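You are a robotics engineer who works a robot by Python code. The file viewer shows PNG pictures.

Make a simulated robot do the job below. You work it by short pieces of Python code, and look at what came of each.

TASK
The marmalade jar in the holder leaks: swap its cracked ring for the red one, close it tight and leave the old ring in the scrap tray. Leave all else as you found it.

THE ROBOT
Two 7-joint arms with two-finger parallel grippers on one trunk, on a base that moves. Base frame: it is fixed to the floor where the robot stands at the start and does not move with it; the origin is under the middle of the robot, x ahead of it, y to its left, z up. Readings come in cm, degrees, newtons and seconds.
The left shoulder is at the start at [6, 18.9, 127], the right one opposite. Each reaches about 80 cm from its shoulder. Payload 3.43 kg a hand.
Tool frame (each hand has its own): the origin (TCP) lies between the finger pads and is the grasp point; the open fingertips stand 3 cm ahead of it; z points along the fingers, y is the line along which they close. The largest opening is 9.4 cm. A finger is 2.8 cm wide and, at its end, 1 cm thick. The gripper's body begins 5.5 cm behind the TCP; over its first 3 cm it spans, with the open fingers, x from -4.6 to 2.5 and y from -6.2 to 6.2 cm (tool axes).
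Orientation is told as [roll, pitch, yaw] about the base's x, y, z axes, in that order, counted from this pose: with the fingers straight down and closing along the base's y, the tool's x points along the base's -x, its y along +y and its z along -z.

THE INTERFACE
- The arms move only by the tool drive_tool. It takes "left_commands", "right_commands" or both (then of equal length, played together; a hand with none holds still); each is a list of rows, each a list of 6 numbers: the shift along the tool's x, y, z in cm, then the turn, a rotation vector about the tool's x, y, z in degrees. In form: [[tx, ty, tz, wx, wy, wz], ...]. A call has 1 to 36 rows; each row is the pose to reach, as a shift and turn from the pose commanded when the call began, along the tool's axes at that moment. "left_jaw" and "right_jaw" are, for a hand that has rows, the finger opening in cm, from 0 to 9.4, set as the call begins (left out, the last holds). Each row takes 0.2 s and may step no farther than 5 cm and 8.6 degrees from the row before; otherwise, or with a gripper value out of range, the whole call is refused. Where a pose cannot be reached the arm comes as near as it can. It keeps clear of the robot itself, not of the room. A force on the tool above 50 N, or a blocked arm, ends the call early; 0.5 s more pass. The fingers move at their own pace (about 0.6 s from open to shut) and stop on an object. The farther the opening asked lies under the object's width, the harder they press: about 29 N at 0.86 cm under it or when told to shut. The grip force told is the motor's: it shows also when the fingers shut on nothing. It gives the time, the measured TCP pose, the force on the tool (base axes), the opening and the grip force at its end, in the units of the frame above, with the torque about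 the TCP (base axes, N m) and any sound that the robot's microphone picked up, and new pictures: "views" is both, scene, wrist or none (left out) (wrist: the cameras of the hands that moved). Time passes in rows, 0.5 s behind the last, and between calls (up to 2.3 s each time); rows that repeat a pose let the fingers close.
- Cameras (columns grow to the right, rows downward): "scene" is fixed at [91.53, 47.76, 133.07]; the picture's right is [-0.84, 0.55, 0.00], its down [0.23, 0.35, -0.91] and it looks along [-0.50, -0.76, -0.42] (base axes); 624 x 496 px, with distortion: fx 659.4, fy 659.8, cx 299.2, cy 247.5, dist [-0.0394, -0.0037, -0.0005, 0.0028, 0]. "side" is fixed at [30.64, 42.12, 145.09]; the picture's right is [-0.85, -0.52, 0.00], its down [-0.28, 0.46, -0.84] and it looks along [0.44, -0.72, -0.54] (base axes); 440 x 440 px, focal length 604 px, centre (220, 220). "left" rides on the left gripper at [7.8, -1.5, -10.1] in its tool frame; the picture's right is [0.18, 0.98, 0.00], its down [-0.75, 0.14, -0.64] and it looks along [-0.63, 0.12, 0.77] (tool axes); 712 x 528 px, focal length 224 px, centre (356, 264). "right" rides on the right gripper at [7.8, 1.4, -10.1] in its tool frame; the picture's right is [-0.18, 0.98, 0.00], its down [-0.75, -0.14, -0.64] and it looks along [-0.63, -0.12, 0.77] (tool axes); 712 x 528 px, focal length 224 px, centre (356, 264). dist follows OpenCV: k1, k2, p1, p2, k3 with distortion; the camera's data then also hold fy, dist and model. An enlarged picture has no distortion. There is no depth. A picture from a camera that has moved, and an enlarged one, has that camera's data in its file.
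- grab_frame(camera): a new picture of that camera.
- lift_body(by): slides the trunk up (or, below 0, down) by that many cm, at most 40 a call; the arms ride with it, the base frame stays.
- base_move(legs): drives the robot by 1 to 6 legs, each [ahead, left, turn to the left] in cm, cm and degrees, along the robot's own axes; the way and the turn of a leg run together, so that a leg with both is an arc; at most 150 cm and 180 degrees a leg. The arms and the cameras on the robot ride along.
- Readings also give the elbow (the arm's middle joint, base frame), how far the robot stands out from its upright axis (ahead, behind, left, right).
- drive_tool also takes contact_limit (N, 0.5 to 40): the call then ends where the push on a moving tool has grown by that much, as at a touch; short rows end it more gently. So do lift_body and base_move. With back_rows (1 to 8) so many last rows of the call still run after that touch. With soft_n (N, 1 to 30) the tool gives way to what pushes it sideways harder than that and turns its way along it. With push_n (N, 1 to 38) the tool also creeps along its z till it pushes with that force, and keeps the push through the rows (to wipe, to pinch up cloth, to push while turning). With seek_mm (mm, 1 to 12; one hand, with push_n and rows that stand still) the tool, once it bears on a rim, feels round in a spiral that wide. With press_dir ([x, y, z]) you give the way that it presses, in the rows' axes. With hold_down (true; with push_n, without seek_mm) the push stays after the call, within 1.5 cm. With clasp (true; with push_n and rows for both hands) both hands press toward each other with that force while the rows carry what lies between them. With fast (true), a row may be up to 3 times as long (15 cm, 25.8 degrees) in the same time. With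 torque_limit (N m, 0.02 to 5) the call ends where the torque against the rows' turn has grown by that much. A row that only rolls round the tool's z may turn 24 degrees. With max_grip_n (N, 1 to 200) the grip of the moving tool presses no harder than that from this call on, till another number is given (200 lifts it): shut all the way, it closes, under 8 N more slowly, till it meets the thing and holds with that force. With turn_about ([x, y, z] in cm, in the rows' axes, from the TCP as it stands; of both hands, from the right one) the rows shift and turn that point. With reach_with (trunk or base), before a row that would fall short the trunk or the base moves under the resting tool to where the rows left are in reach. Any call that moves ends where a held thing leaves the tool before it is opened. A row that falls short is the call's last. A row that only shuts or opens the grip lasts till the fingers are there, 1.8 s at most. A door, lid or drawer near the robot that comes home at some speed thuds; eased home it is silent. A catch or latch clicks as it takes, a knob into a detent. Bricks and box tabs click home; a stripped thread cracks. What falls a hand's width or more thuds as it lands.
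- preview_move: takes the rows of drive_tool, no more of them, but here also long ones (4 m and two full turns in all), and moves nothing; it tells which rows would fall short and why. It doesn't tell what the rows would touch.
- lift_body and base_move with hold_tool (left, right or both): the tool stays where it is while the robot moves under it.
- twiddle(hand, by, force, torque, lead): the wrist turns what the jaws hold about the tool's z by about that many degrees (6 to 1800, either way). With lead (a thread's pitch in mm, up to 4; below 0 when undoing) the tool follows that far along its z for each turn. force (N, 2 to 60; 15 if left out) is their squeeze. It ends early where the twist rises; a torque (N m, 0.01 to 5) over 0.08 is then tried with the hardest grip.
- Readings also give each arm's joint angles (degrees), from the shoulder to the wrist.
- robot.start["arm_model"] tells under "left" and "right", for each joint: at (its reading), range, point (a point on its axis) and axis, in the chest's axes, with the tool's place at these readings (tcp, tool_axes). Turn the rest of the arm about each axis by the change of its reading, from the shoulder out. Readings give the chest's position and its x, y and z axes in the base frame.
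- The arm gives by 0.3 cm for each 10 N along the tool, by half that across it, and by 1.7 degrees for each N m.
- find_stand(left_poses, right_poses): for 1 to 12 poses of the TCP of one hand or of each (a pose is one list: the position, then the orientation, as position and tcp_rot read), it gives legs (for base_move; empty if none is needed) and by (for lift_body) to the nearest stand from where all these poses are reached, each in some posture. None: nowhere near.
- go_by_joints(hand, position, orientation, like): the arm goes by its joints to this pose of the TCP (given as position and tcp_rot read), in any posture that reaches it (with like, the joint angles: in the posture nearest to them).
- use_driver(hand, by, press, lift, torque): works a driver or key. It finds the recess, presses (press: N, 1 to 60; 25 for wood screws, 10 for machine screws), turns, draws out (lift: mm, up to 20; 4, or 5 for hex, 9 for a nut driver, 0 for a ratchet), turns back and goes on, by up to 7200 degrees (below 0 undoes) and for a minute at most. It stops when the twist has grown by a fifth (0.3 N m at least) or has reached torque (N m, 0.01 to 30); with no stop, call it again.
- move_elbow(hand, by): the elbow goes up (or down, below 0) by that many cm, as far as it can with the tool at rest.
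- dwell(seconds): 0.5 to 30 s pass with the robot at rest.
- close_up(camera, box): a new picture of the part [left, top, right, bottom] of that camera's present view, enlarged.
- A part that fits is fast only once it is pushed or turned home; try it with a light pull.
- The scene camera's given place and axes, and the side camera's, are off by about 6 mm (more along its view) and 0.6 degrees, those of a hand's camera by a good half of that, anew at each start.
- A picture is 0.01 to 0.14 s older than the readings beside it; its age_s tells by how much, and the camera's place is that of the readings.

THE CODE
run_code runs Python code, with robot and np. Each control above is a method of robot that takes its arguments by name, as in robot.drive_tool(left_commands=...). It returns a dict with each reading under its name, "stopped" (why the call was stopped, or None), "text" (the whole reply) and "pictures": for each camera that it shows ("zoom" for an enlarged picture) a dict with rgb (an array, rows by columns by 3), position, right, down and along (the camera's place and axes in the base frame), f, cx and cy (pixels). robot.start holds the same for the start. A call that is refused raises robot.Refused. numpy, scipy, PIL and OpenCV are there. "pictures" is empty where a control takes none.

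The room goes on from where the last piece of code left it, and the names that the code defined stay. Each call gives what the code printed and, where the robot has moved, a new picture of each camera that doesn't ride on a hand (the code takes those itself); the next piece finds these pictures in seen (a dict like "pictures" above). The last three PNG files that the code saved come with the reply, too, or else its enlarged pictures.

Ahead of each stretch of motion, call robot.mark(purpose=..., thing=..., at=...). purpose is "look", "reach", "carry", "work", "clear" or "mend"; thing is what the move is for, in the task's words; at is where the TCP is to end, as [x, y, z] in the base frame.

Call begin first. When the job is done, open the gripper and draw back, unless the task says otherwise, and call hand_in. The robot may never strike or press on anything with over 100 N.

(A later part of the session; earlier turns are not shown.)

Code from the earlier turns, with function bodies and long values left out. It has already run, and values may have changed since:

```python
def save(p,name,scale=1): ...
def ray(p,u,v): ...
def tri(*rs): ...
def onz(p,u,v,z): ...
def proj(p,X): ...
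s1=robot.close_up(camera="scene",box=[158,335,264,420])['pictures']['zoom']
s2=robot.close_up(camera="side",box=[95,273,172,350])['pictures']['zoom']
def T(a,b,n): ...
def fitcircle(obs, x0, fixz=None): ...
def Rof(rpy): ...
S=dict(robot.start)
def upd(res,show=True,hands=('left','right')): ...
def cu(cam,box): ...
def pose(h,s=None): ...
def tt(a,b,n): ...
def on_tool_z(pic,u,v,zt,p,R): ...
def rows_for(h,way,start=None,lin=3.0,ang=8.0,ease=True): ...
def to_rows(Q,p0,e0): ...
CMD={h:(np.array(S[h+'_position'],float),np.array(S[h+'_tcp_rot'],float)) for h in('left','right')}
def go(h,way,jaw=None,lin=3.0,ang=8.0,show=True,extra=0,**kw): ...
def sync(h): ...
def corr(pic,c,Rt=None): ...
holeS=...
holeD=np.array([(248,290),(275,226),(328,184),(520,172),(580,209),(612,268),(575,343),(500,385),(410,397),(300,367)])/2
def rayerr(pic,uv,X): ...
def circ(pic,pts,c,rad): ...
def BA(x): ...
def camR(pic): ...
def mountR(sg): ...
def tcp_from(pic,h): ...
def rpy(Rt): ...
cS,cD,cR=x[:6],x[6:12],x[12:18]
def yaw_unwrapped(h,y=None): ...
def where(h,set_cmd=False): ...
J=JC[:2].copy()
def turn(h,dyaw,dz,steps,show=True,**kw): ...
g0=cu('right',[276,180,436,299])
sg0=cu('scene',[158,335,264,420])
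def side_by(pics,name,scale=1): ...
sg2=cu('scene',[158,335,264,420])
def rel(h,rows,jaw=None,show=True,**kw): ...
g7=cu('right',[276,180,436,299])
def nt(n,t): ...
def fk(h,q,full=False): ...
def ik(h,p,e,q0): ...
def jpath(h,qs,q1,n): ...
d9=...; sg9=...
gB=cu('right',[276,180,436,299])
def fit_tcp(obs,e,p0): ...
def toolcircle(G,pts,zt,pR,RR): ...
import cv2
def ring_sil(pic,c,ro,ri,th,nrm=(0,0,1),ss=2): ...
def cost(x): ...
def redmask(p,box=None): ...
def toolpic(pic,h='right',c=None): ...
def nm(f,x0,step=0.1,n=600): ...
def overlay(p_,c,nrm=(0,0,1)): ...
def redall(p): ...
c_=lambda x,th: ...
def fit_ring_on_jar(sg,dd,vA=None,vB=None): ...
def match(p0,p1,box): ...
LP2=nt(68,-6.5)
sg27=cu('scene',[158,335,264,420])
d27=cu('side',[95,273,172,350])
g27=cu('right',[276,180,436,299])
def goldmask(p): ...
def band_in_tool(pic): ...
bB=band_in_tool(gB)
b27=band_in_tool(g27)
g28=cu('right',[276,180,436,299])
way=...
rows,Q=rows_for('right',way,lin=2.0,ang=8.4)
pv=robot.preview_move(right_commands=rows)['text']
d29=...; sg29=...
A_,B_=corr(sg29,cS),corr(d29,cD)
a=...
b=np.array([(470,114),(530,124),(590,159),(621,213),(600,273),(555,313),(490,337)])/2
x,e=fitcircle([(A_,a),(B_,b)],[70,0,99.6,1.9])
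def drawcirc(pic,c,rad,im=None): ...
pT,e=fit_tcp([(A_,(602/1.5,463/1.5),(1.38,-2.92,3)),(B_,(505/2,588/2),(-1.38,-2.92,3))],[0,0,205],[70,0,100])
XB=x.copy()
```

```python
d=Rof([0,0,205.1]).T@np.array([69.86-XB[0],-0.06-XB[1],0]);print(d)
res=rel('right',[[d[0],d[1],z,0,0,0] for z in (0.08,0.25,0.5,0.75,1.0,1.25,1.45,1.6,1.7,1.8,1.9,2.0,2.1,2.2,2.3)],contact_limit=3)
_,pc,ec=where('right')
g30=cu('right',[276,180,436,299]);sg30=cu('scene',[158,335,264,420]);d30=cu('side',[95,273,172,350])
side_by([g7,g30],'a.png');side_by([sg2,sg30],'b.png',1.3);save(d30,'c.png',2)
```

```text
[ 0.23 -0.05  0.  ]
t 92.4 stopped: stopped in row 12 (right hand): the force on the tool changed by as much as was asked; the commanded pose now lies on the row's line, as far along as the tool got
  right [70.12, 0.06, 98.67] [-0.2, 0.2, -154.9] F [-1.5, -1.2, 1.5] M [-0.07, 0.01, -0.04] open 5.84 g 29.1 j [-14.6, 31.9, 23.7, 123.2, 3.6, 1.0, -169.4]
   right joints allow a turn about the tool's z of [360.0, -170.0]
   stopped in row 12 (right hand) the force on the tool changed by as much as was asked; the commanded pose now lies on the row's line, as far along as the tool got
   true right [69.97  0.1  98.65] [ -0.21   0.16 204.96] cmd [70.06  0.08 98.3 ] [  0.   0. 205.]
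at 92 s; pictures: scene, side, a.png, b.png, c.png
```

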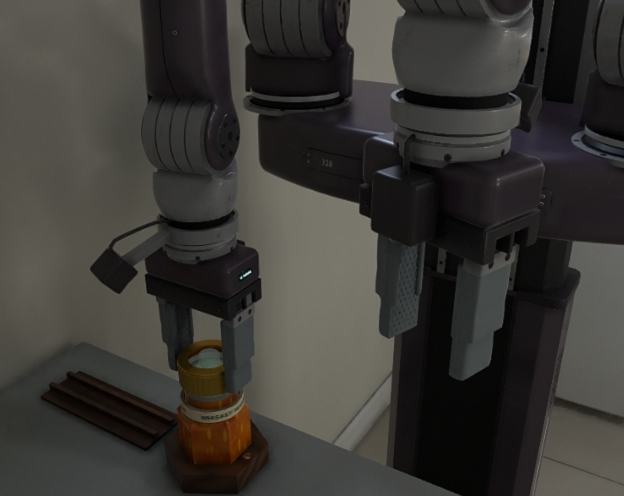

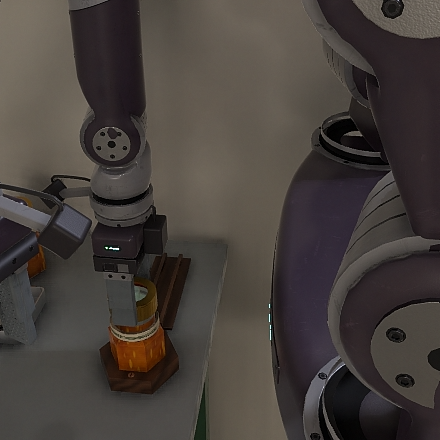

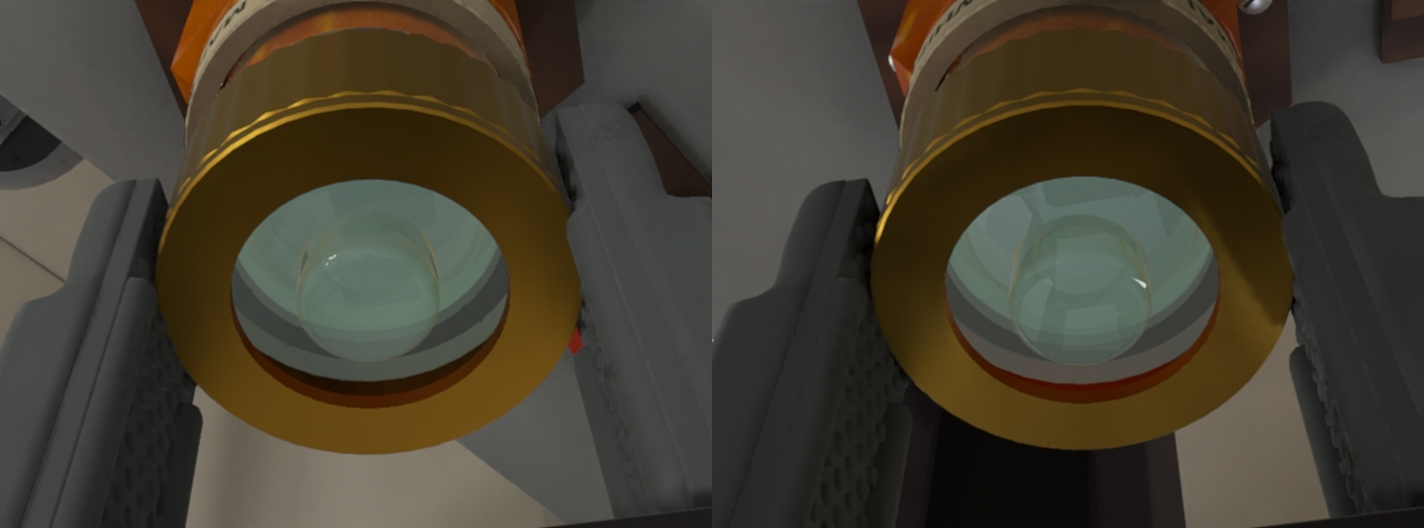

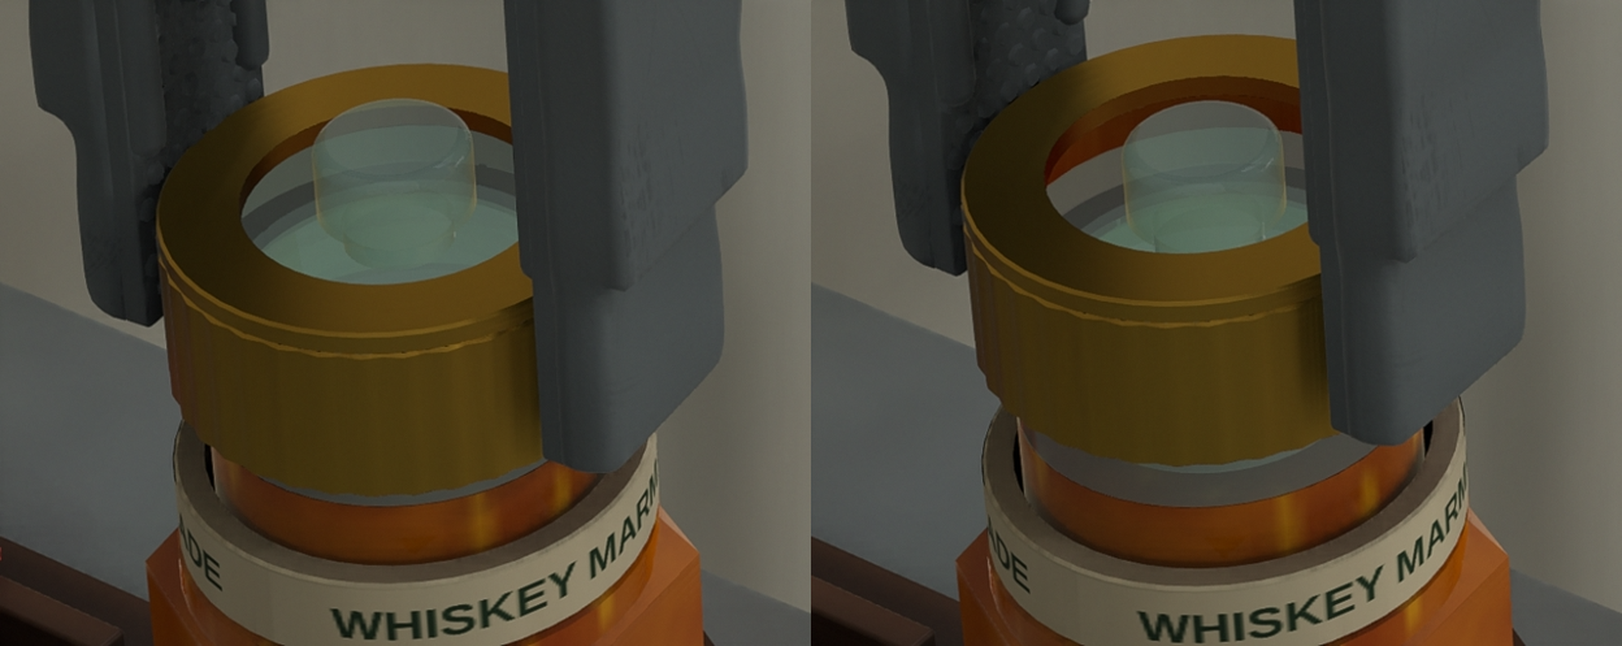

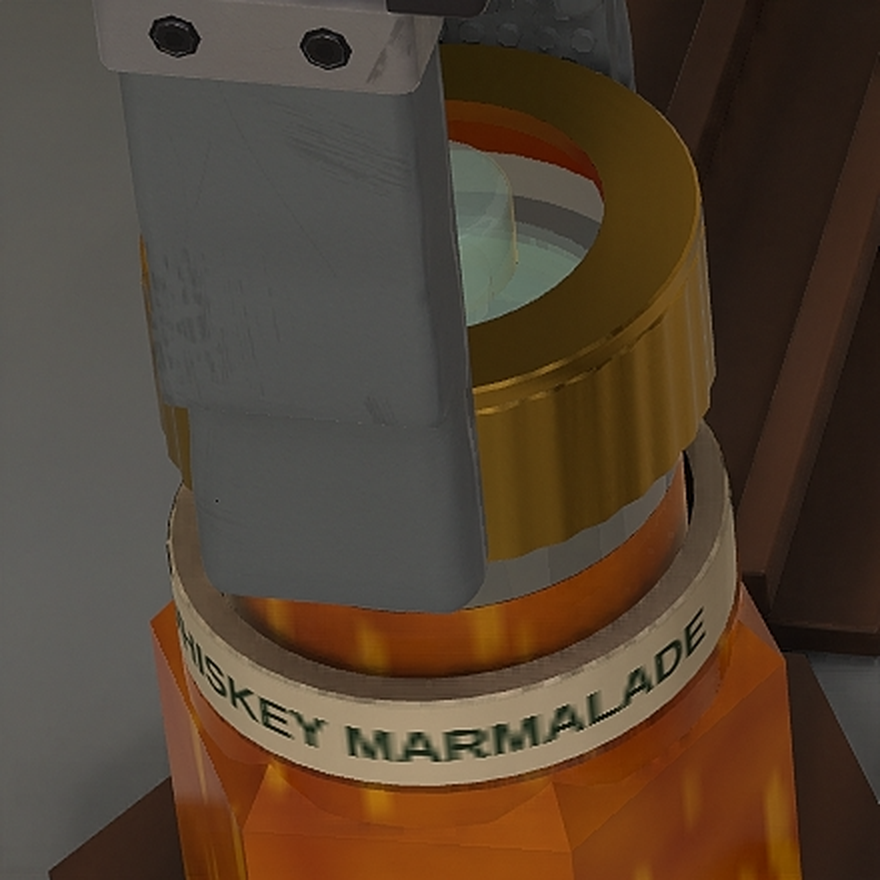

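```python
CMD['right']=(np.array([69.97,0.05,98.6]),np.array([0,0,205.]))
robot.mark(purpose="work",thing="screw band of the marmalade jar",at=[69.88,-0.05,97.8])
def turn2(h,dyaw,dp,steps,**kw):
    p0,e0=CMD[h];a=np.cumsum(steps)/np.sum(steps);dp=np.array(dp,float)
    Q=np.array([np.r_[p0+[dp[0],dp[1],dp[2]+dp[3]*t],e0+[0,0,dyaw*t]] for t in a])
    res=robot.drive_tool(**{h+'_commands':to_rows(Q,p0,e0)},**kw);upd(res,True,hands=(h,))
    CMD[h]=(Q[-1,:3].copy(),Q[-1,3:].copy());return res
res=turn2('right',-180,[-0.08,-0.08,-0.08,-0.2],[10,16,22,22,22,22,22,22,22],torque_limit=0.4)
_=where('right')
g31=cu('right',[276,180,436,299]);sg31=cu('scene',[158,335,264,420])
side_by([g30,g31],'a.png');side_by([sg30,sg31],'b.png',1.3)
```

```text
t 94.7 stopped: None
  right [70.03, -0.11, 98.53] [0.0, -0.1, 25.4] F [-2.3, 0.0, -0.2] M [-0.05, 0.13, 0.03] open 5.84 g 28.9 j [-14.6, 22.2, 38.7, 113.8, 0.0, 5.3, 13.8]
   right joints allow a turn about the tool's z of [320.0, -350.0]
   true right [69.95  0.08 98.49] [ 0.14  0.02 25.4 ] cmd [69.89 -0.03 98.32] [ 0.  0. 25.]
at 95 s; pictures: scene, side, a.png, b.png
```

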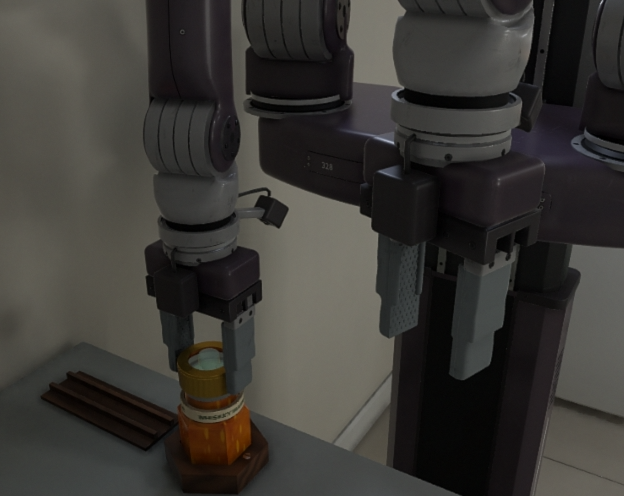

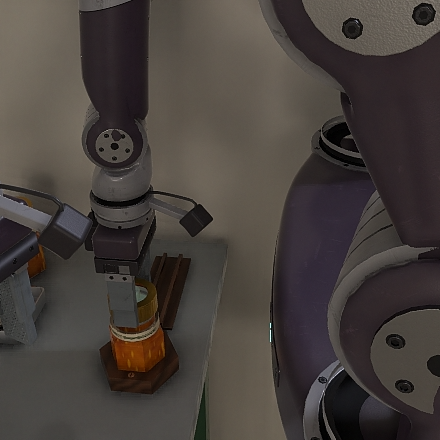

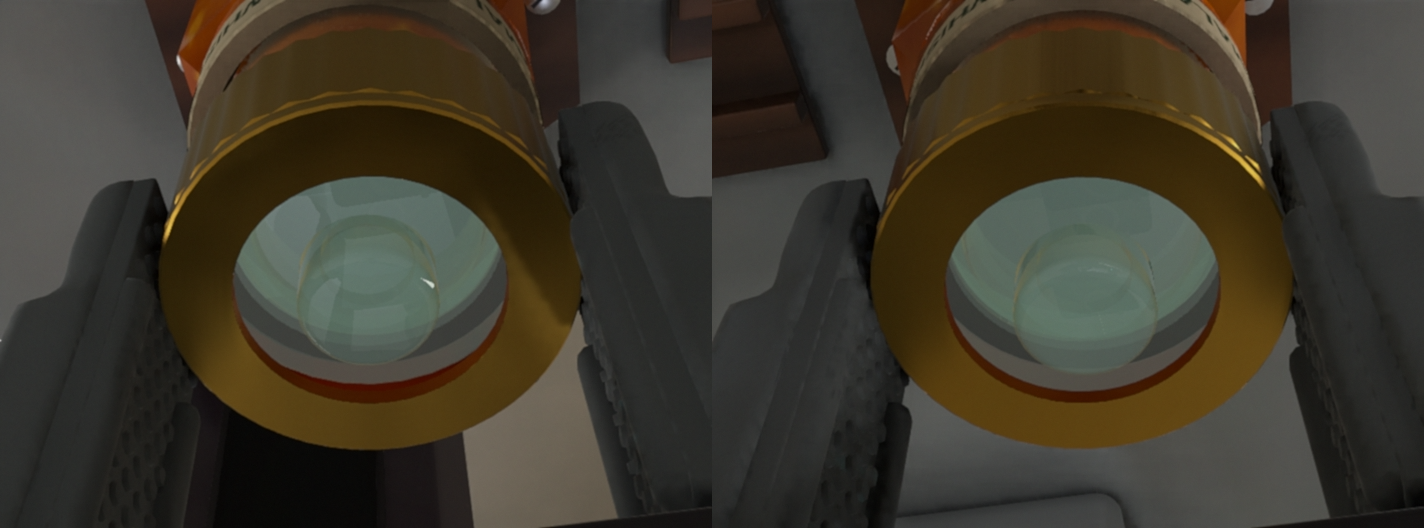

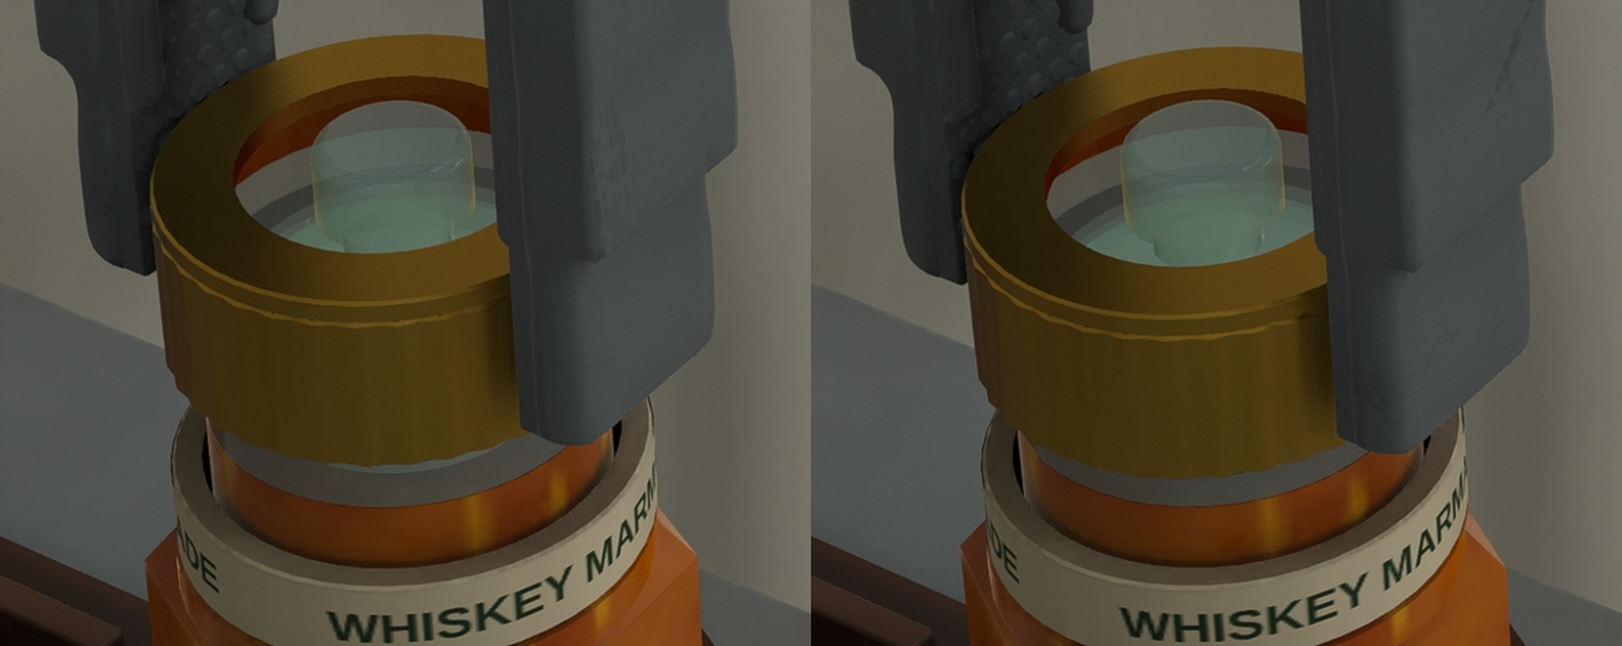

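```python
res=turn2('right',-215,[-0.07,0,-0.03,-0.24],[23]*6+[20,19,19,19],torque_limit=0.5)
_=where('right');sg32=cu('scene',[158,335,264,420]);g32=cu('right',[276,180,436,299])
if res['stopped'] is None:
    p0,e0=CMD['right']
    Q=np.array([np.r_[p0,e0+[0,0,370*t]] for t in np.linspace(0,1,17)[1:]])
    pv=robot.preview_move(right_commands=to_rows(Q,p0,e0));print(pv['text'])
    if 'every row' in pv['text']:
        res=turn('right',370,-0.1,[0,0]+[1]*16,right_jaw=7.2)
        _=where('right')
sg33=cu('scene',[158,335,264,420]);g33=cu('right',[276,180,436,299])
print(band_in_tool(g32),band_in_tool(g33))
side_by([g32,g33],'a.png');side_by([sg32,sg33],'b.png',1.3)
```

```text
t 98.0 stopped: None
  right [70.0, 0.06, 98.2] [0.1, 0.2, 170.4] F [1.3, -0.2, -1.5] M [0.02, -0.03, 0.04] open 5.84 g 28.7 j [-14.9, 33.7, 22.3, 123.9, 55.5, -0.3, 173.6]
   right joints allow a turn about the tool's z of [100.0, -360.0]
   true right [69.76 -0.02 98.19] [   0.05    0.13 -189.62] cmd [69.82 -0.03 98.05] [   0.    0. -190.]
every row is in reach
t 102.6 stopped: None
  right [70.01, 0.1, 98.16] [0.0, -0.1, -180.0] F [0.6, 0.2, -0.3] M [-0.01, 0.0, 0.0] open 7.28 g 0.1 j [-14.9, 33.6, 23.9, 122.5, -72.3, -0.1, -68.4]
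   right joints allow a turn about the tool's z of [360.0, -190.0]
   true right [69.82 -0.   98.21] [ -0.05  -0.19 180.07] cmd [69.82 -0.03 97.95] [  0.   0. 180.]
(array([-0.13, -0.04,  1.26]), np.float64(4212.607843137255)) (array([-0.03,  0.1 ,  1.16]), np.float64(3936.607843137255))
at 103 s; pictures: scene, side, a.png, b.png
```

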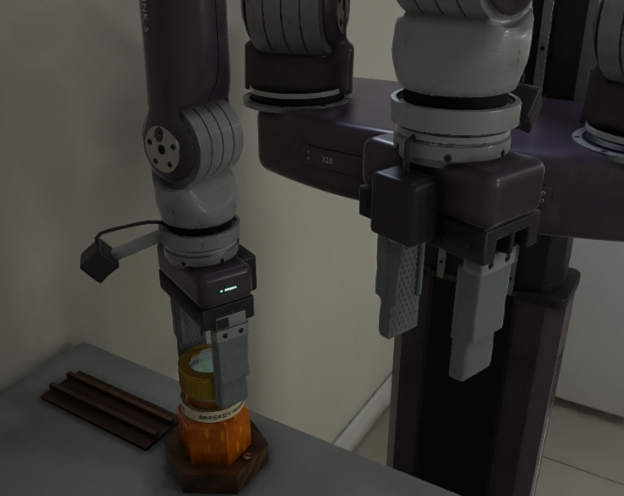

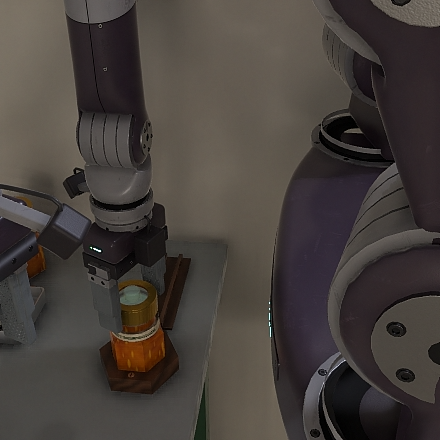

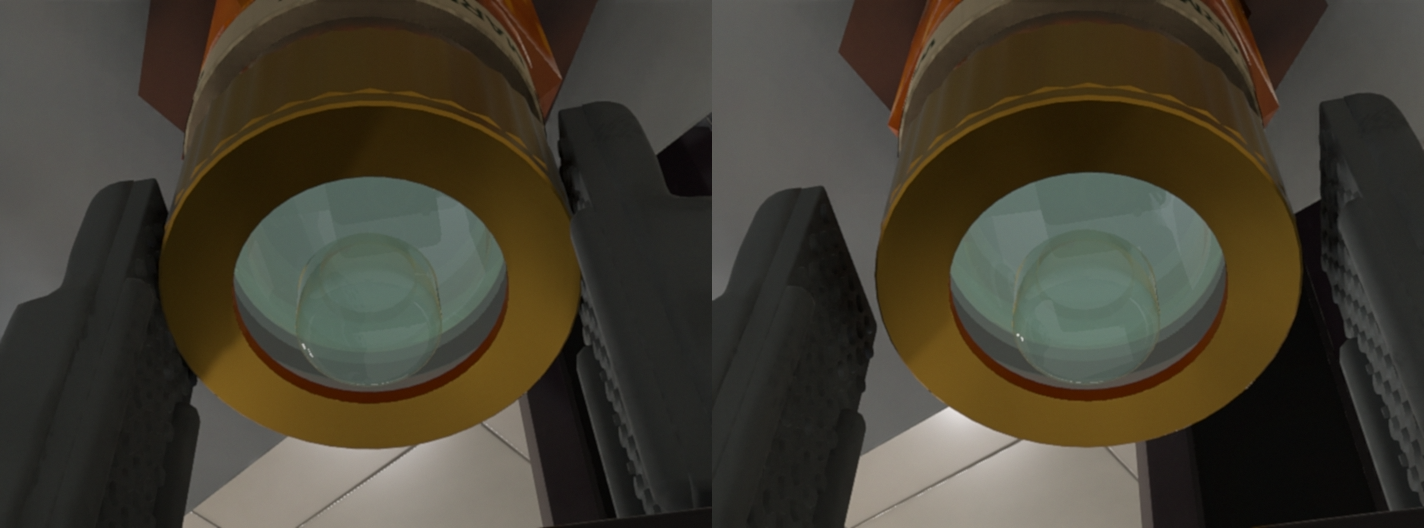

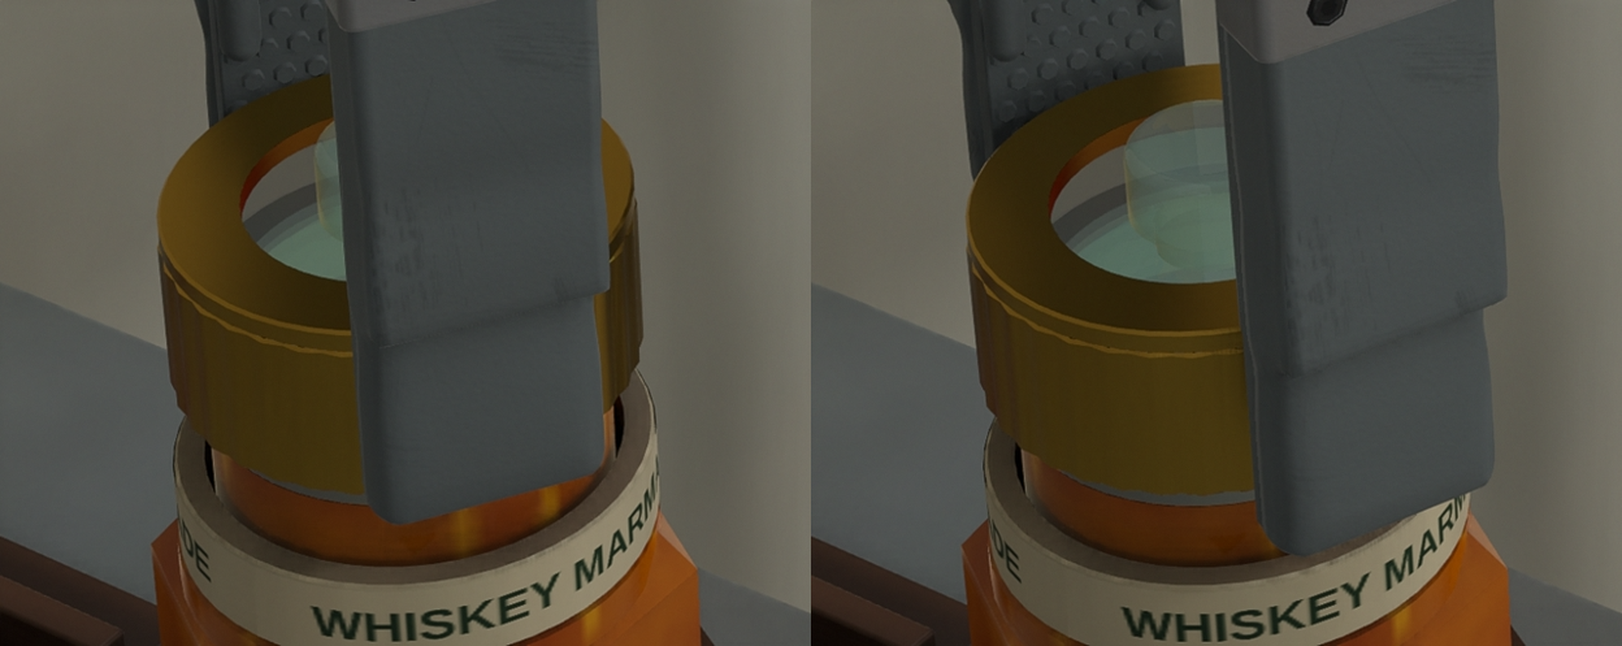

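```python
res=rel('right',[[0.1,0.12,0.05,0,0,0]]*3,jaw=0)
CMD['right']=(np.array([69.88,-0.08,98.1]),np.array([0,0,180.]))
steps=[22]*12+[14,10,7,5]+[3.5]*18
res=turn2('right',-sum(steps),[0,0,-0.03,-0.4*sum(steps)/360],steps,torque_limit=0.6)
_=where('right',True);print(res['text'][-400:])
sg34=cu('scene',[158,335,264,420]);g34=cu('right',[276,180,436,299])
side_by([g0,g34],'a.png');side_by([sg0,sg34],'b.png',1.3)
```

```text
t 103.7 stopped: None
  right [69.87, 0.03, 98.11] [0.0, 0.0, -179.9] F [-1.6, 1.1, 2.0] M [0.01, -0.06, 0.03] open 5.8 g 29.4 j [-14.6, 33.1, 24.7, 122.2, -72.4, 0.0, -68.6]
   left_mean force [-0.17, 0.22, 0.01]
   right_mean force [-2.25, 1.77, 2.32]
   right joints allow a turn about the tool's z of [360.0, -190.0]
t 110.0 stopped: stopped in row 29 (right hand): the torque grew by the amount asked; the commanded pose is now the measured one
  right [69.89, 0.03, 97.75] [-0.1, 0.0, -160.2] F [-0.8, 0.6, -0.4] M [-0.01, 0.02, -0.02] open 5.8 g 29.5 j [-14.6, 31.7, 28.5, 119.7, 99.0, 0.1, 100.4]
   right joints allow a turn about the tool's z of [130.0, -360.0]
   stopped in row 29 (right hand) the torque grew by the amount asked; the commanded pose is now the measured one
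   true right [69.82 -0.2  97.87] [  -0.05    0.01 -160.29] cmd [69.88 -0.08 97.67] [   0.    0. -183.]
ut the tool's z of: [130.0, -360.0]
trunk travel left (down, up): [-84.3, 14.7]
robot x, y, heading: [34.92, -2.43, 24.5]
stands out: [43.0, 25.5, 26.8, 26.9]
chest position: [35.53, -2.67, 126.96]
chest axes: [[0.9096, 0.4154, -0.0015], [-0.4154, 0.9096, -0.0001], [0.0013, 0.0007, 1.0]]
stopped in row 29 (right hand): the torque grew by the amount asked; the commanded pose is now the measured one
at 110 s; pictures: scene, side, a.png, b.png
```

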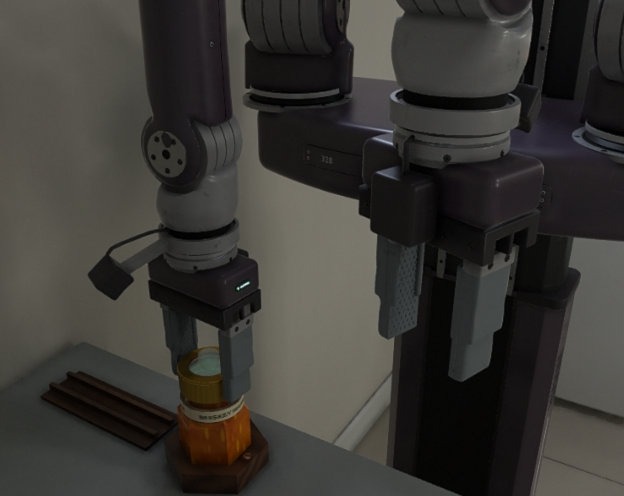

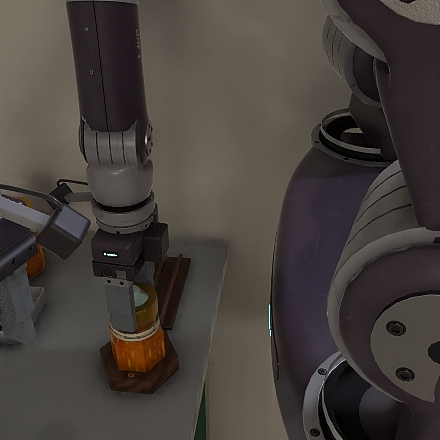

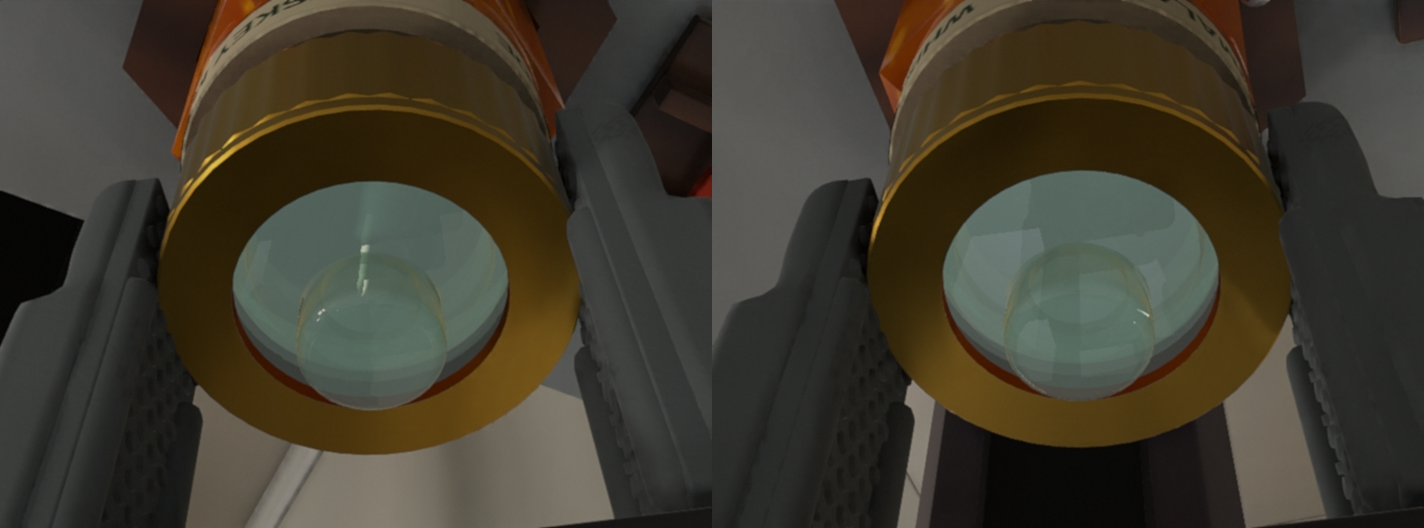

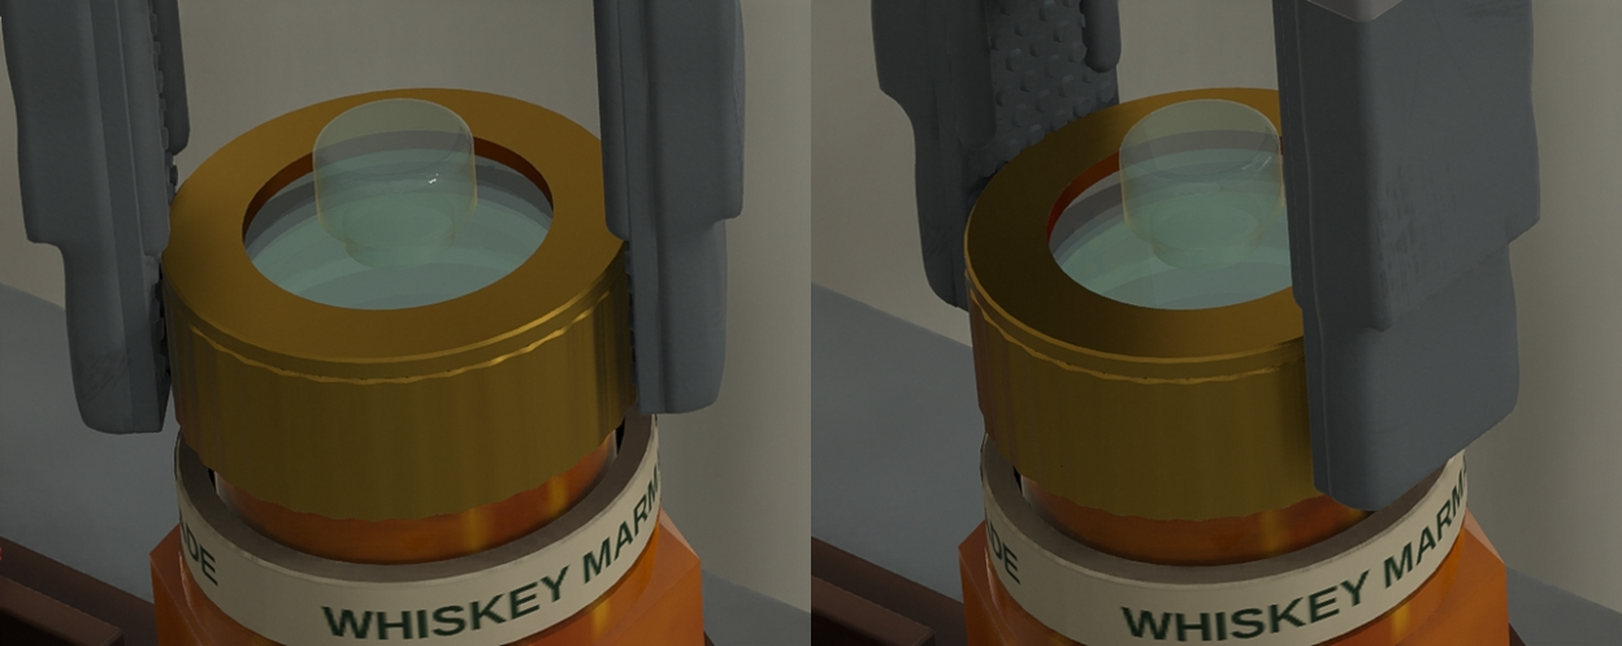

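```python
res=upd(robot.drive_tool(right_commands=[[0,0,0.001*a,0,0,float(a)] for a in np.arange(1,21)],torque_limit=1.0),hands=('right',))
_=where('right',True)
sg35=cu('scene',[158,335,264,420]);g35=cu('right',[276,180,436,299])
side_by([g34,g35],'a.png');side_by([sg34,sg35],'b.png',1.3)
```

```text
t 115.1 stopped: None
  right [69.93, -0.09, 97.75] [-0.2, -0.1, -179.8] F [0.3, 3.0, 1.7] M [0.05, -0.04, 0.22] open 5.8 g 28.4 j [-14.4, 32.0, 28.3, 119.7, 108.7, 0.3, 110.0]
   right joints allow a turn about the tool's z of [110.0, -360.0]
   true right [69.76 -0.09 97.63] [  -0.18   -0.21 -179.79] cmd [69.82 -0.2  97.87] [  -0.05    0.01 -160.29]
at 115 s; pictures: scene, side, a.png, b.png
```

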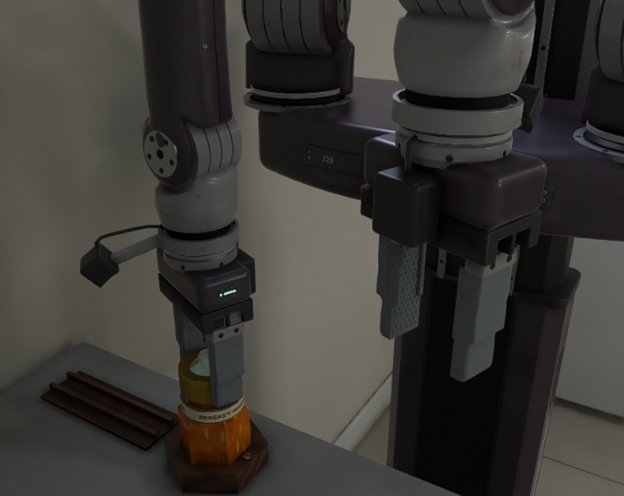

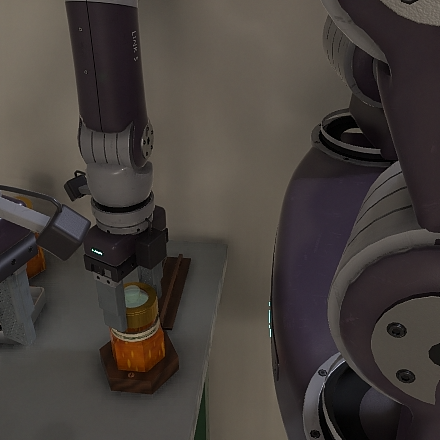

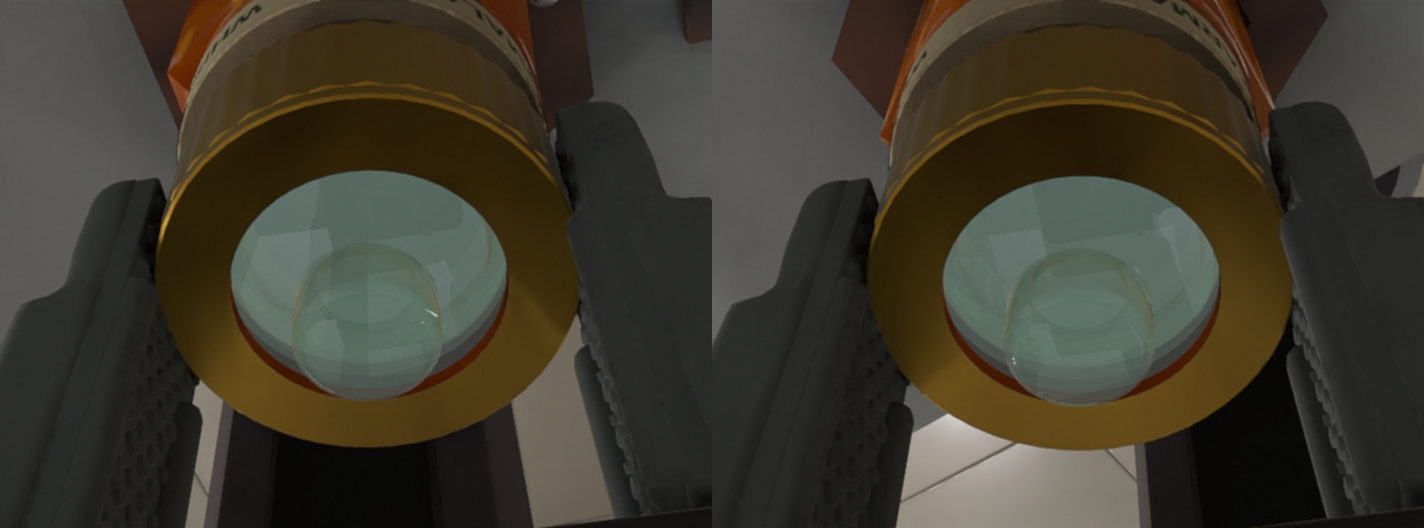

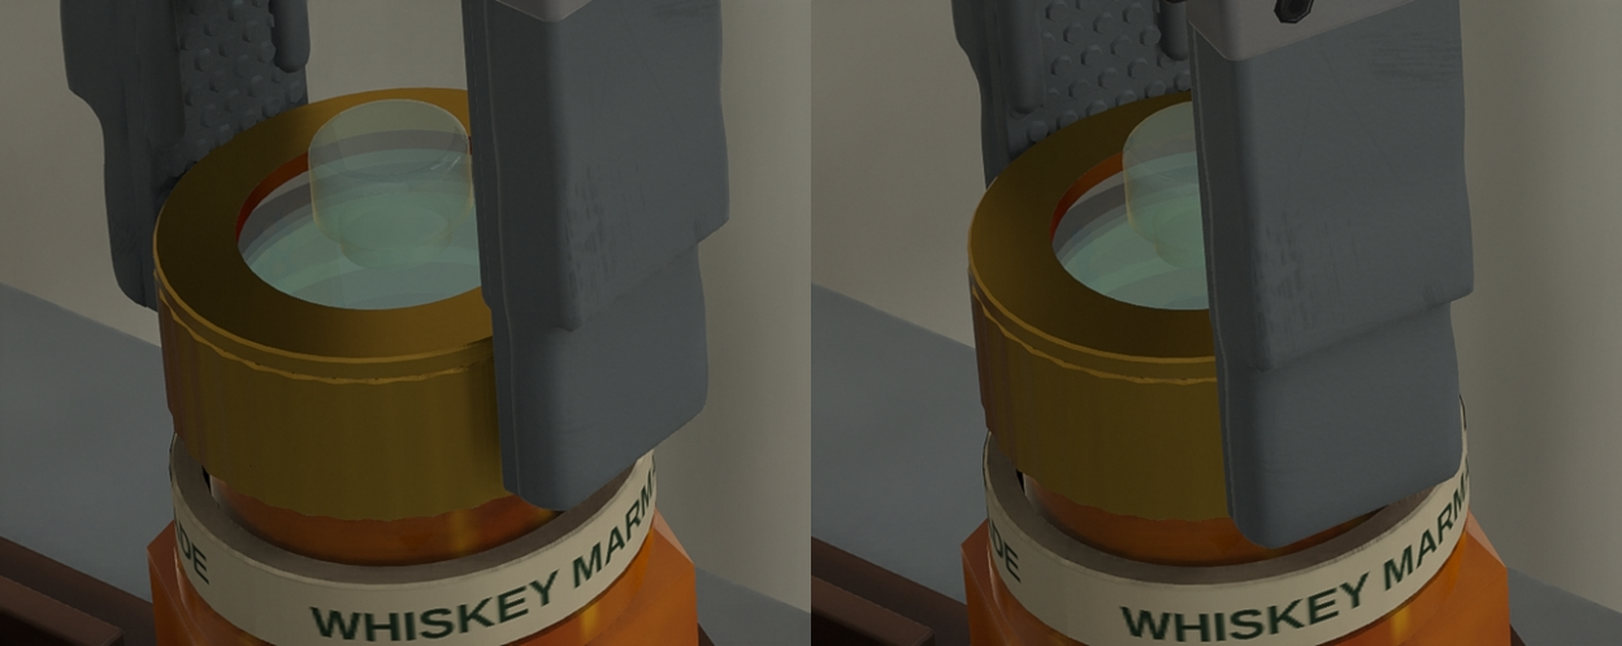

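```python
robot.mark(purpose="clear",thing="screw band of the marmalade jar",at=[69.9,-0.1,109.7])
res=upd(robot.drive_tool(right_commands=[[0,0,0,0,0,0]],right_jaw=9.4),hands=('right',))
if S['right_opening']>8:
    res=upd(robot.lift_body(by=12))
sg36=cu('scene',[158,335,264,420]);d36=cu('side',[95,273,172,350])
side_by([s1,sg36],'a.png',1.3);side_by([s2,d36],'b.png',1.7)
l36=robot.grab_frame(camera='left')['pictures']['left']
g36=cu('right',[298,122,418,211]);t36=cu('side',[0,185,170,355]);z36=cu('scene',[140,335,300,495])
side_by([g36,t36,z36],'c.png')
for nme,box in [('band',(130,150,480,290)),('knob',(235,68,370,130)),('holder edge',(0,380,110,497))]:
    print(nme,match(s1,sg36,box))
```

```text
t 115.9 stopped: None
  right [70.07, -0.06, 97.74] [-0.2, -0.2, 179.5] F [0.5, 0.0, 0.0] M [-0.02, 0.02, -0.01] open 9.41 g 0.0 j [-14.2, 32.4, 27.8, 119.9, 108.9, 0.3, 110.3]
   left_mean force [-0.2, -0.17, 0.05]
   right_mean force [-0.1, 0.9, 0.78]
   right joints allow a turn about the tool's z of [110.0, -360.0]
t 117.9 stopped: None
  left [64.35, 22.8, 123.93] [0.0, 0.0, 5.2] F [-0.2, 0.6, 0.0] M [-0.01, -0.06, 0.02] open 4.94 g 0.1 j [-13.9, 10.9, 22.6, 114.7, 0.0, 31.8, -5.4]
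  right [70.11, -0.21, 109.7] [-0.2, -0.2, 179.5] F [-0.5, -0.4, 0.3] M [-0.02, -0.04, 0.0] open 9.41 g 0.0 j [-14.2, 32.3, 27.3, 120.3, 86.7, 0.3, 132.4]
band (array([0, 0]), 0.8079480528831482)
knob (array([2, 0]), 0.7534554600715637)
holder edge (array([0, 0]), 0.9655117392539978)
at 118 s; pictures: scene, side, a.png, b.png, c.png
```

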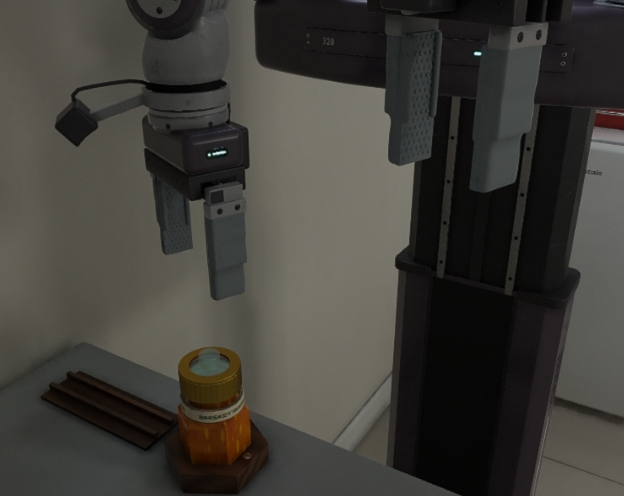

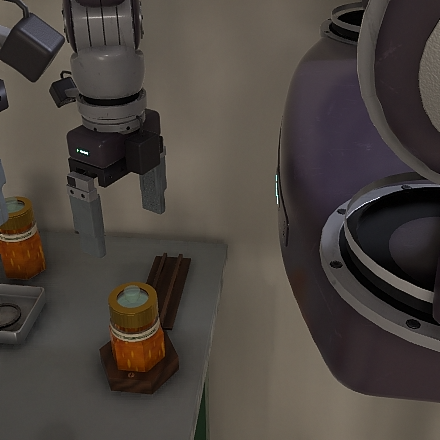

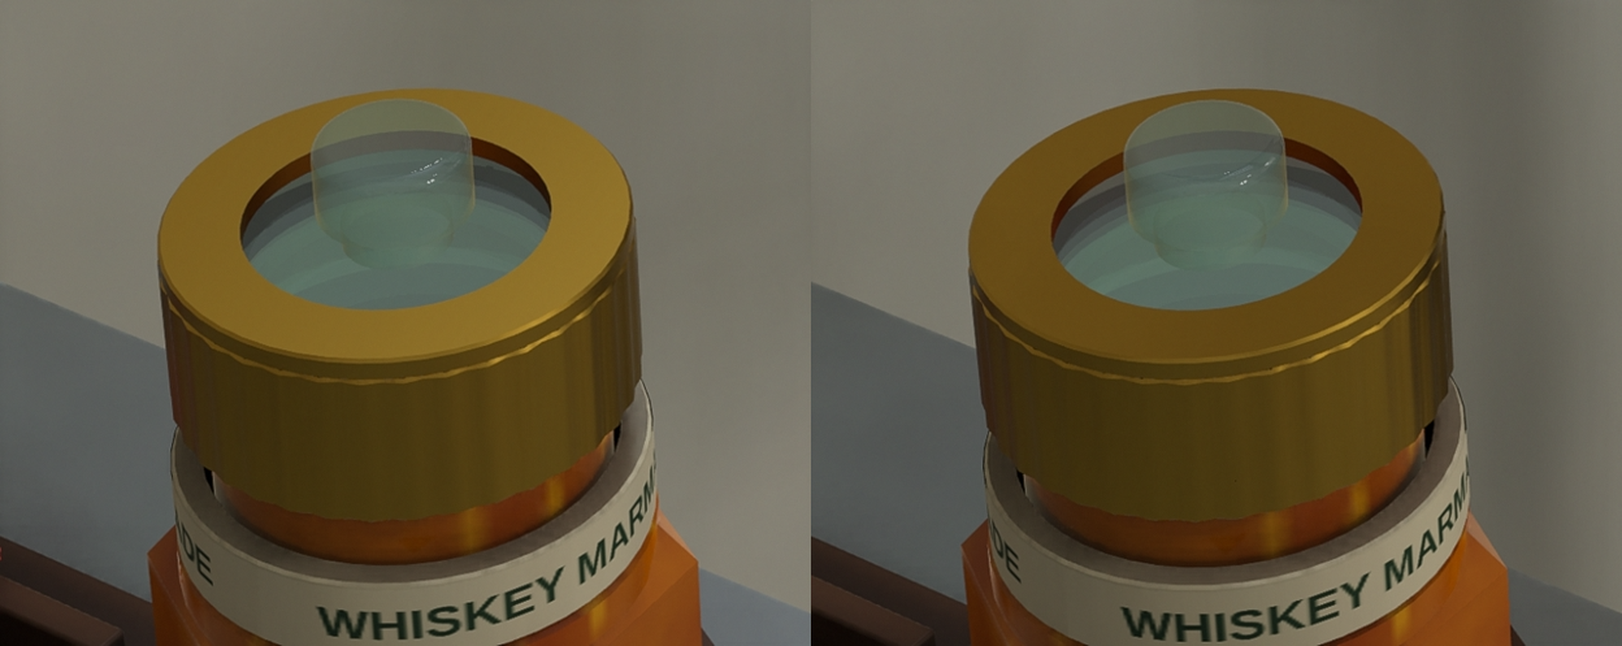

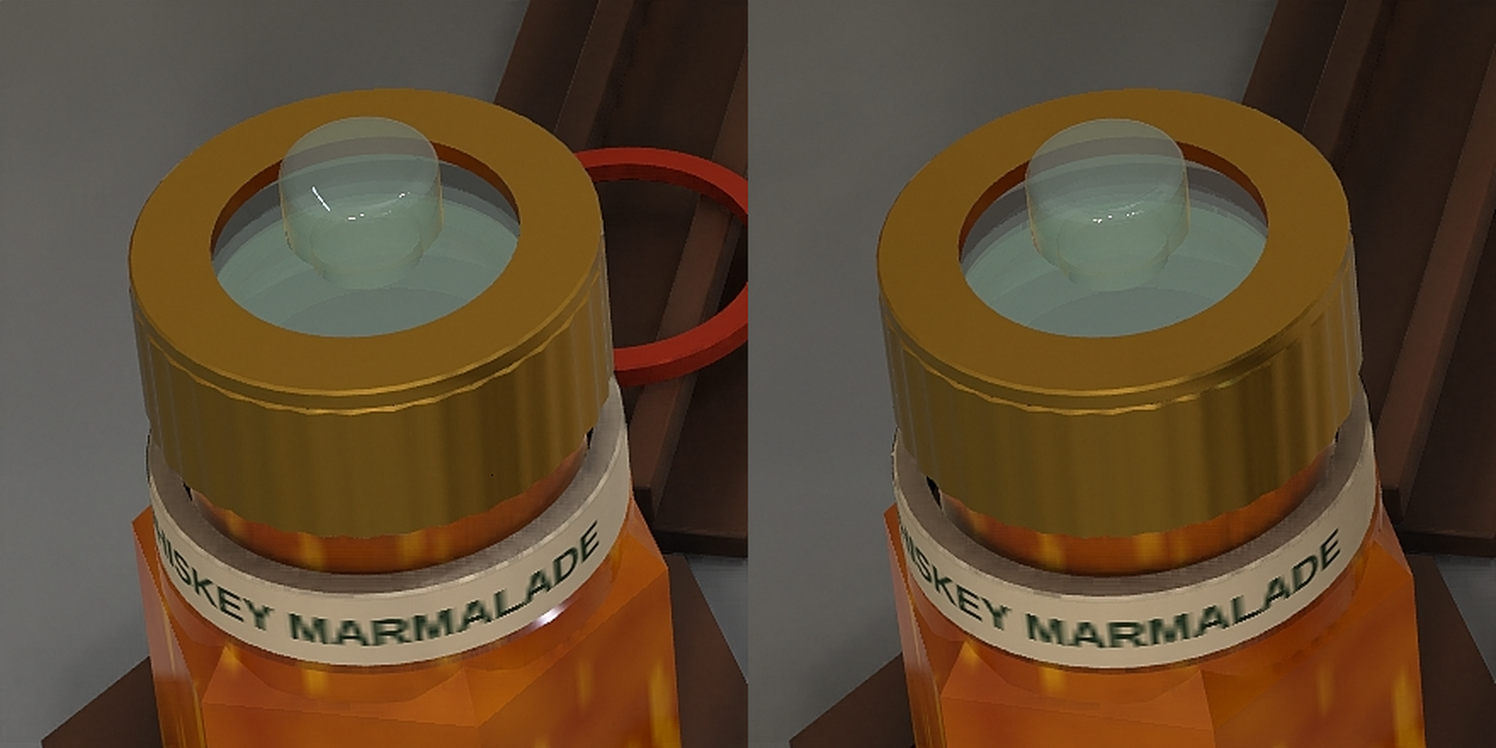

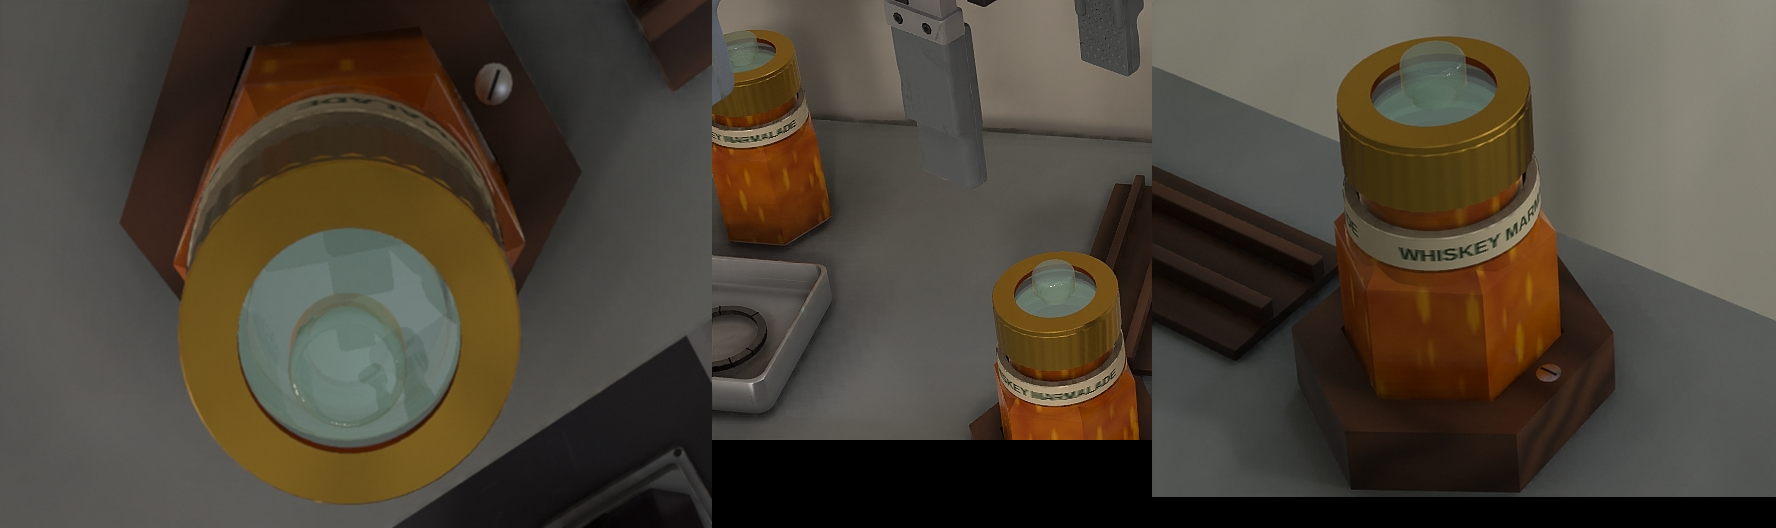

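Request:
hand_in()

```text
Handed in.
```

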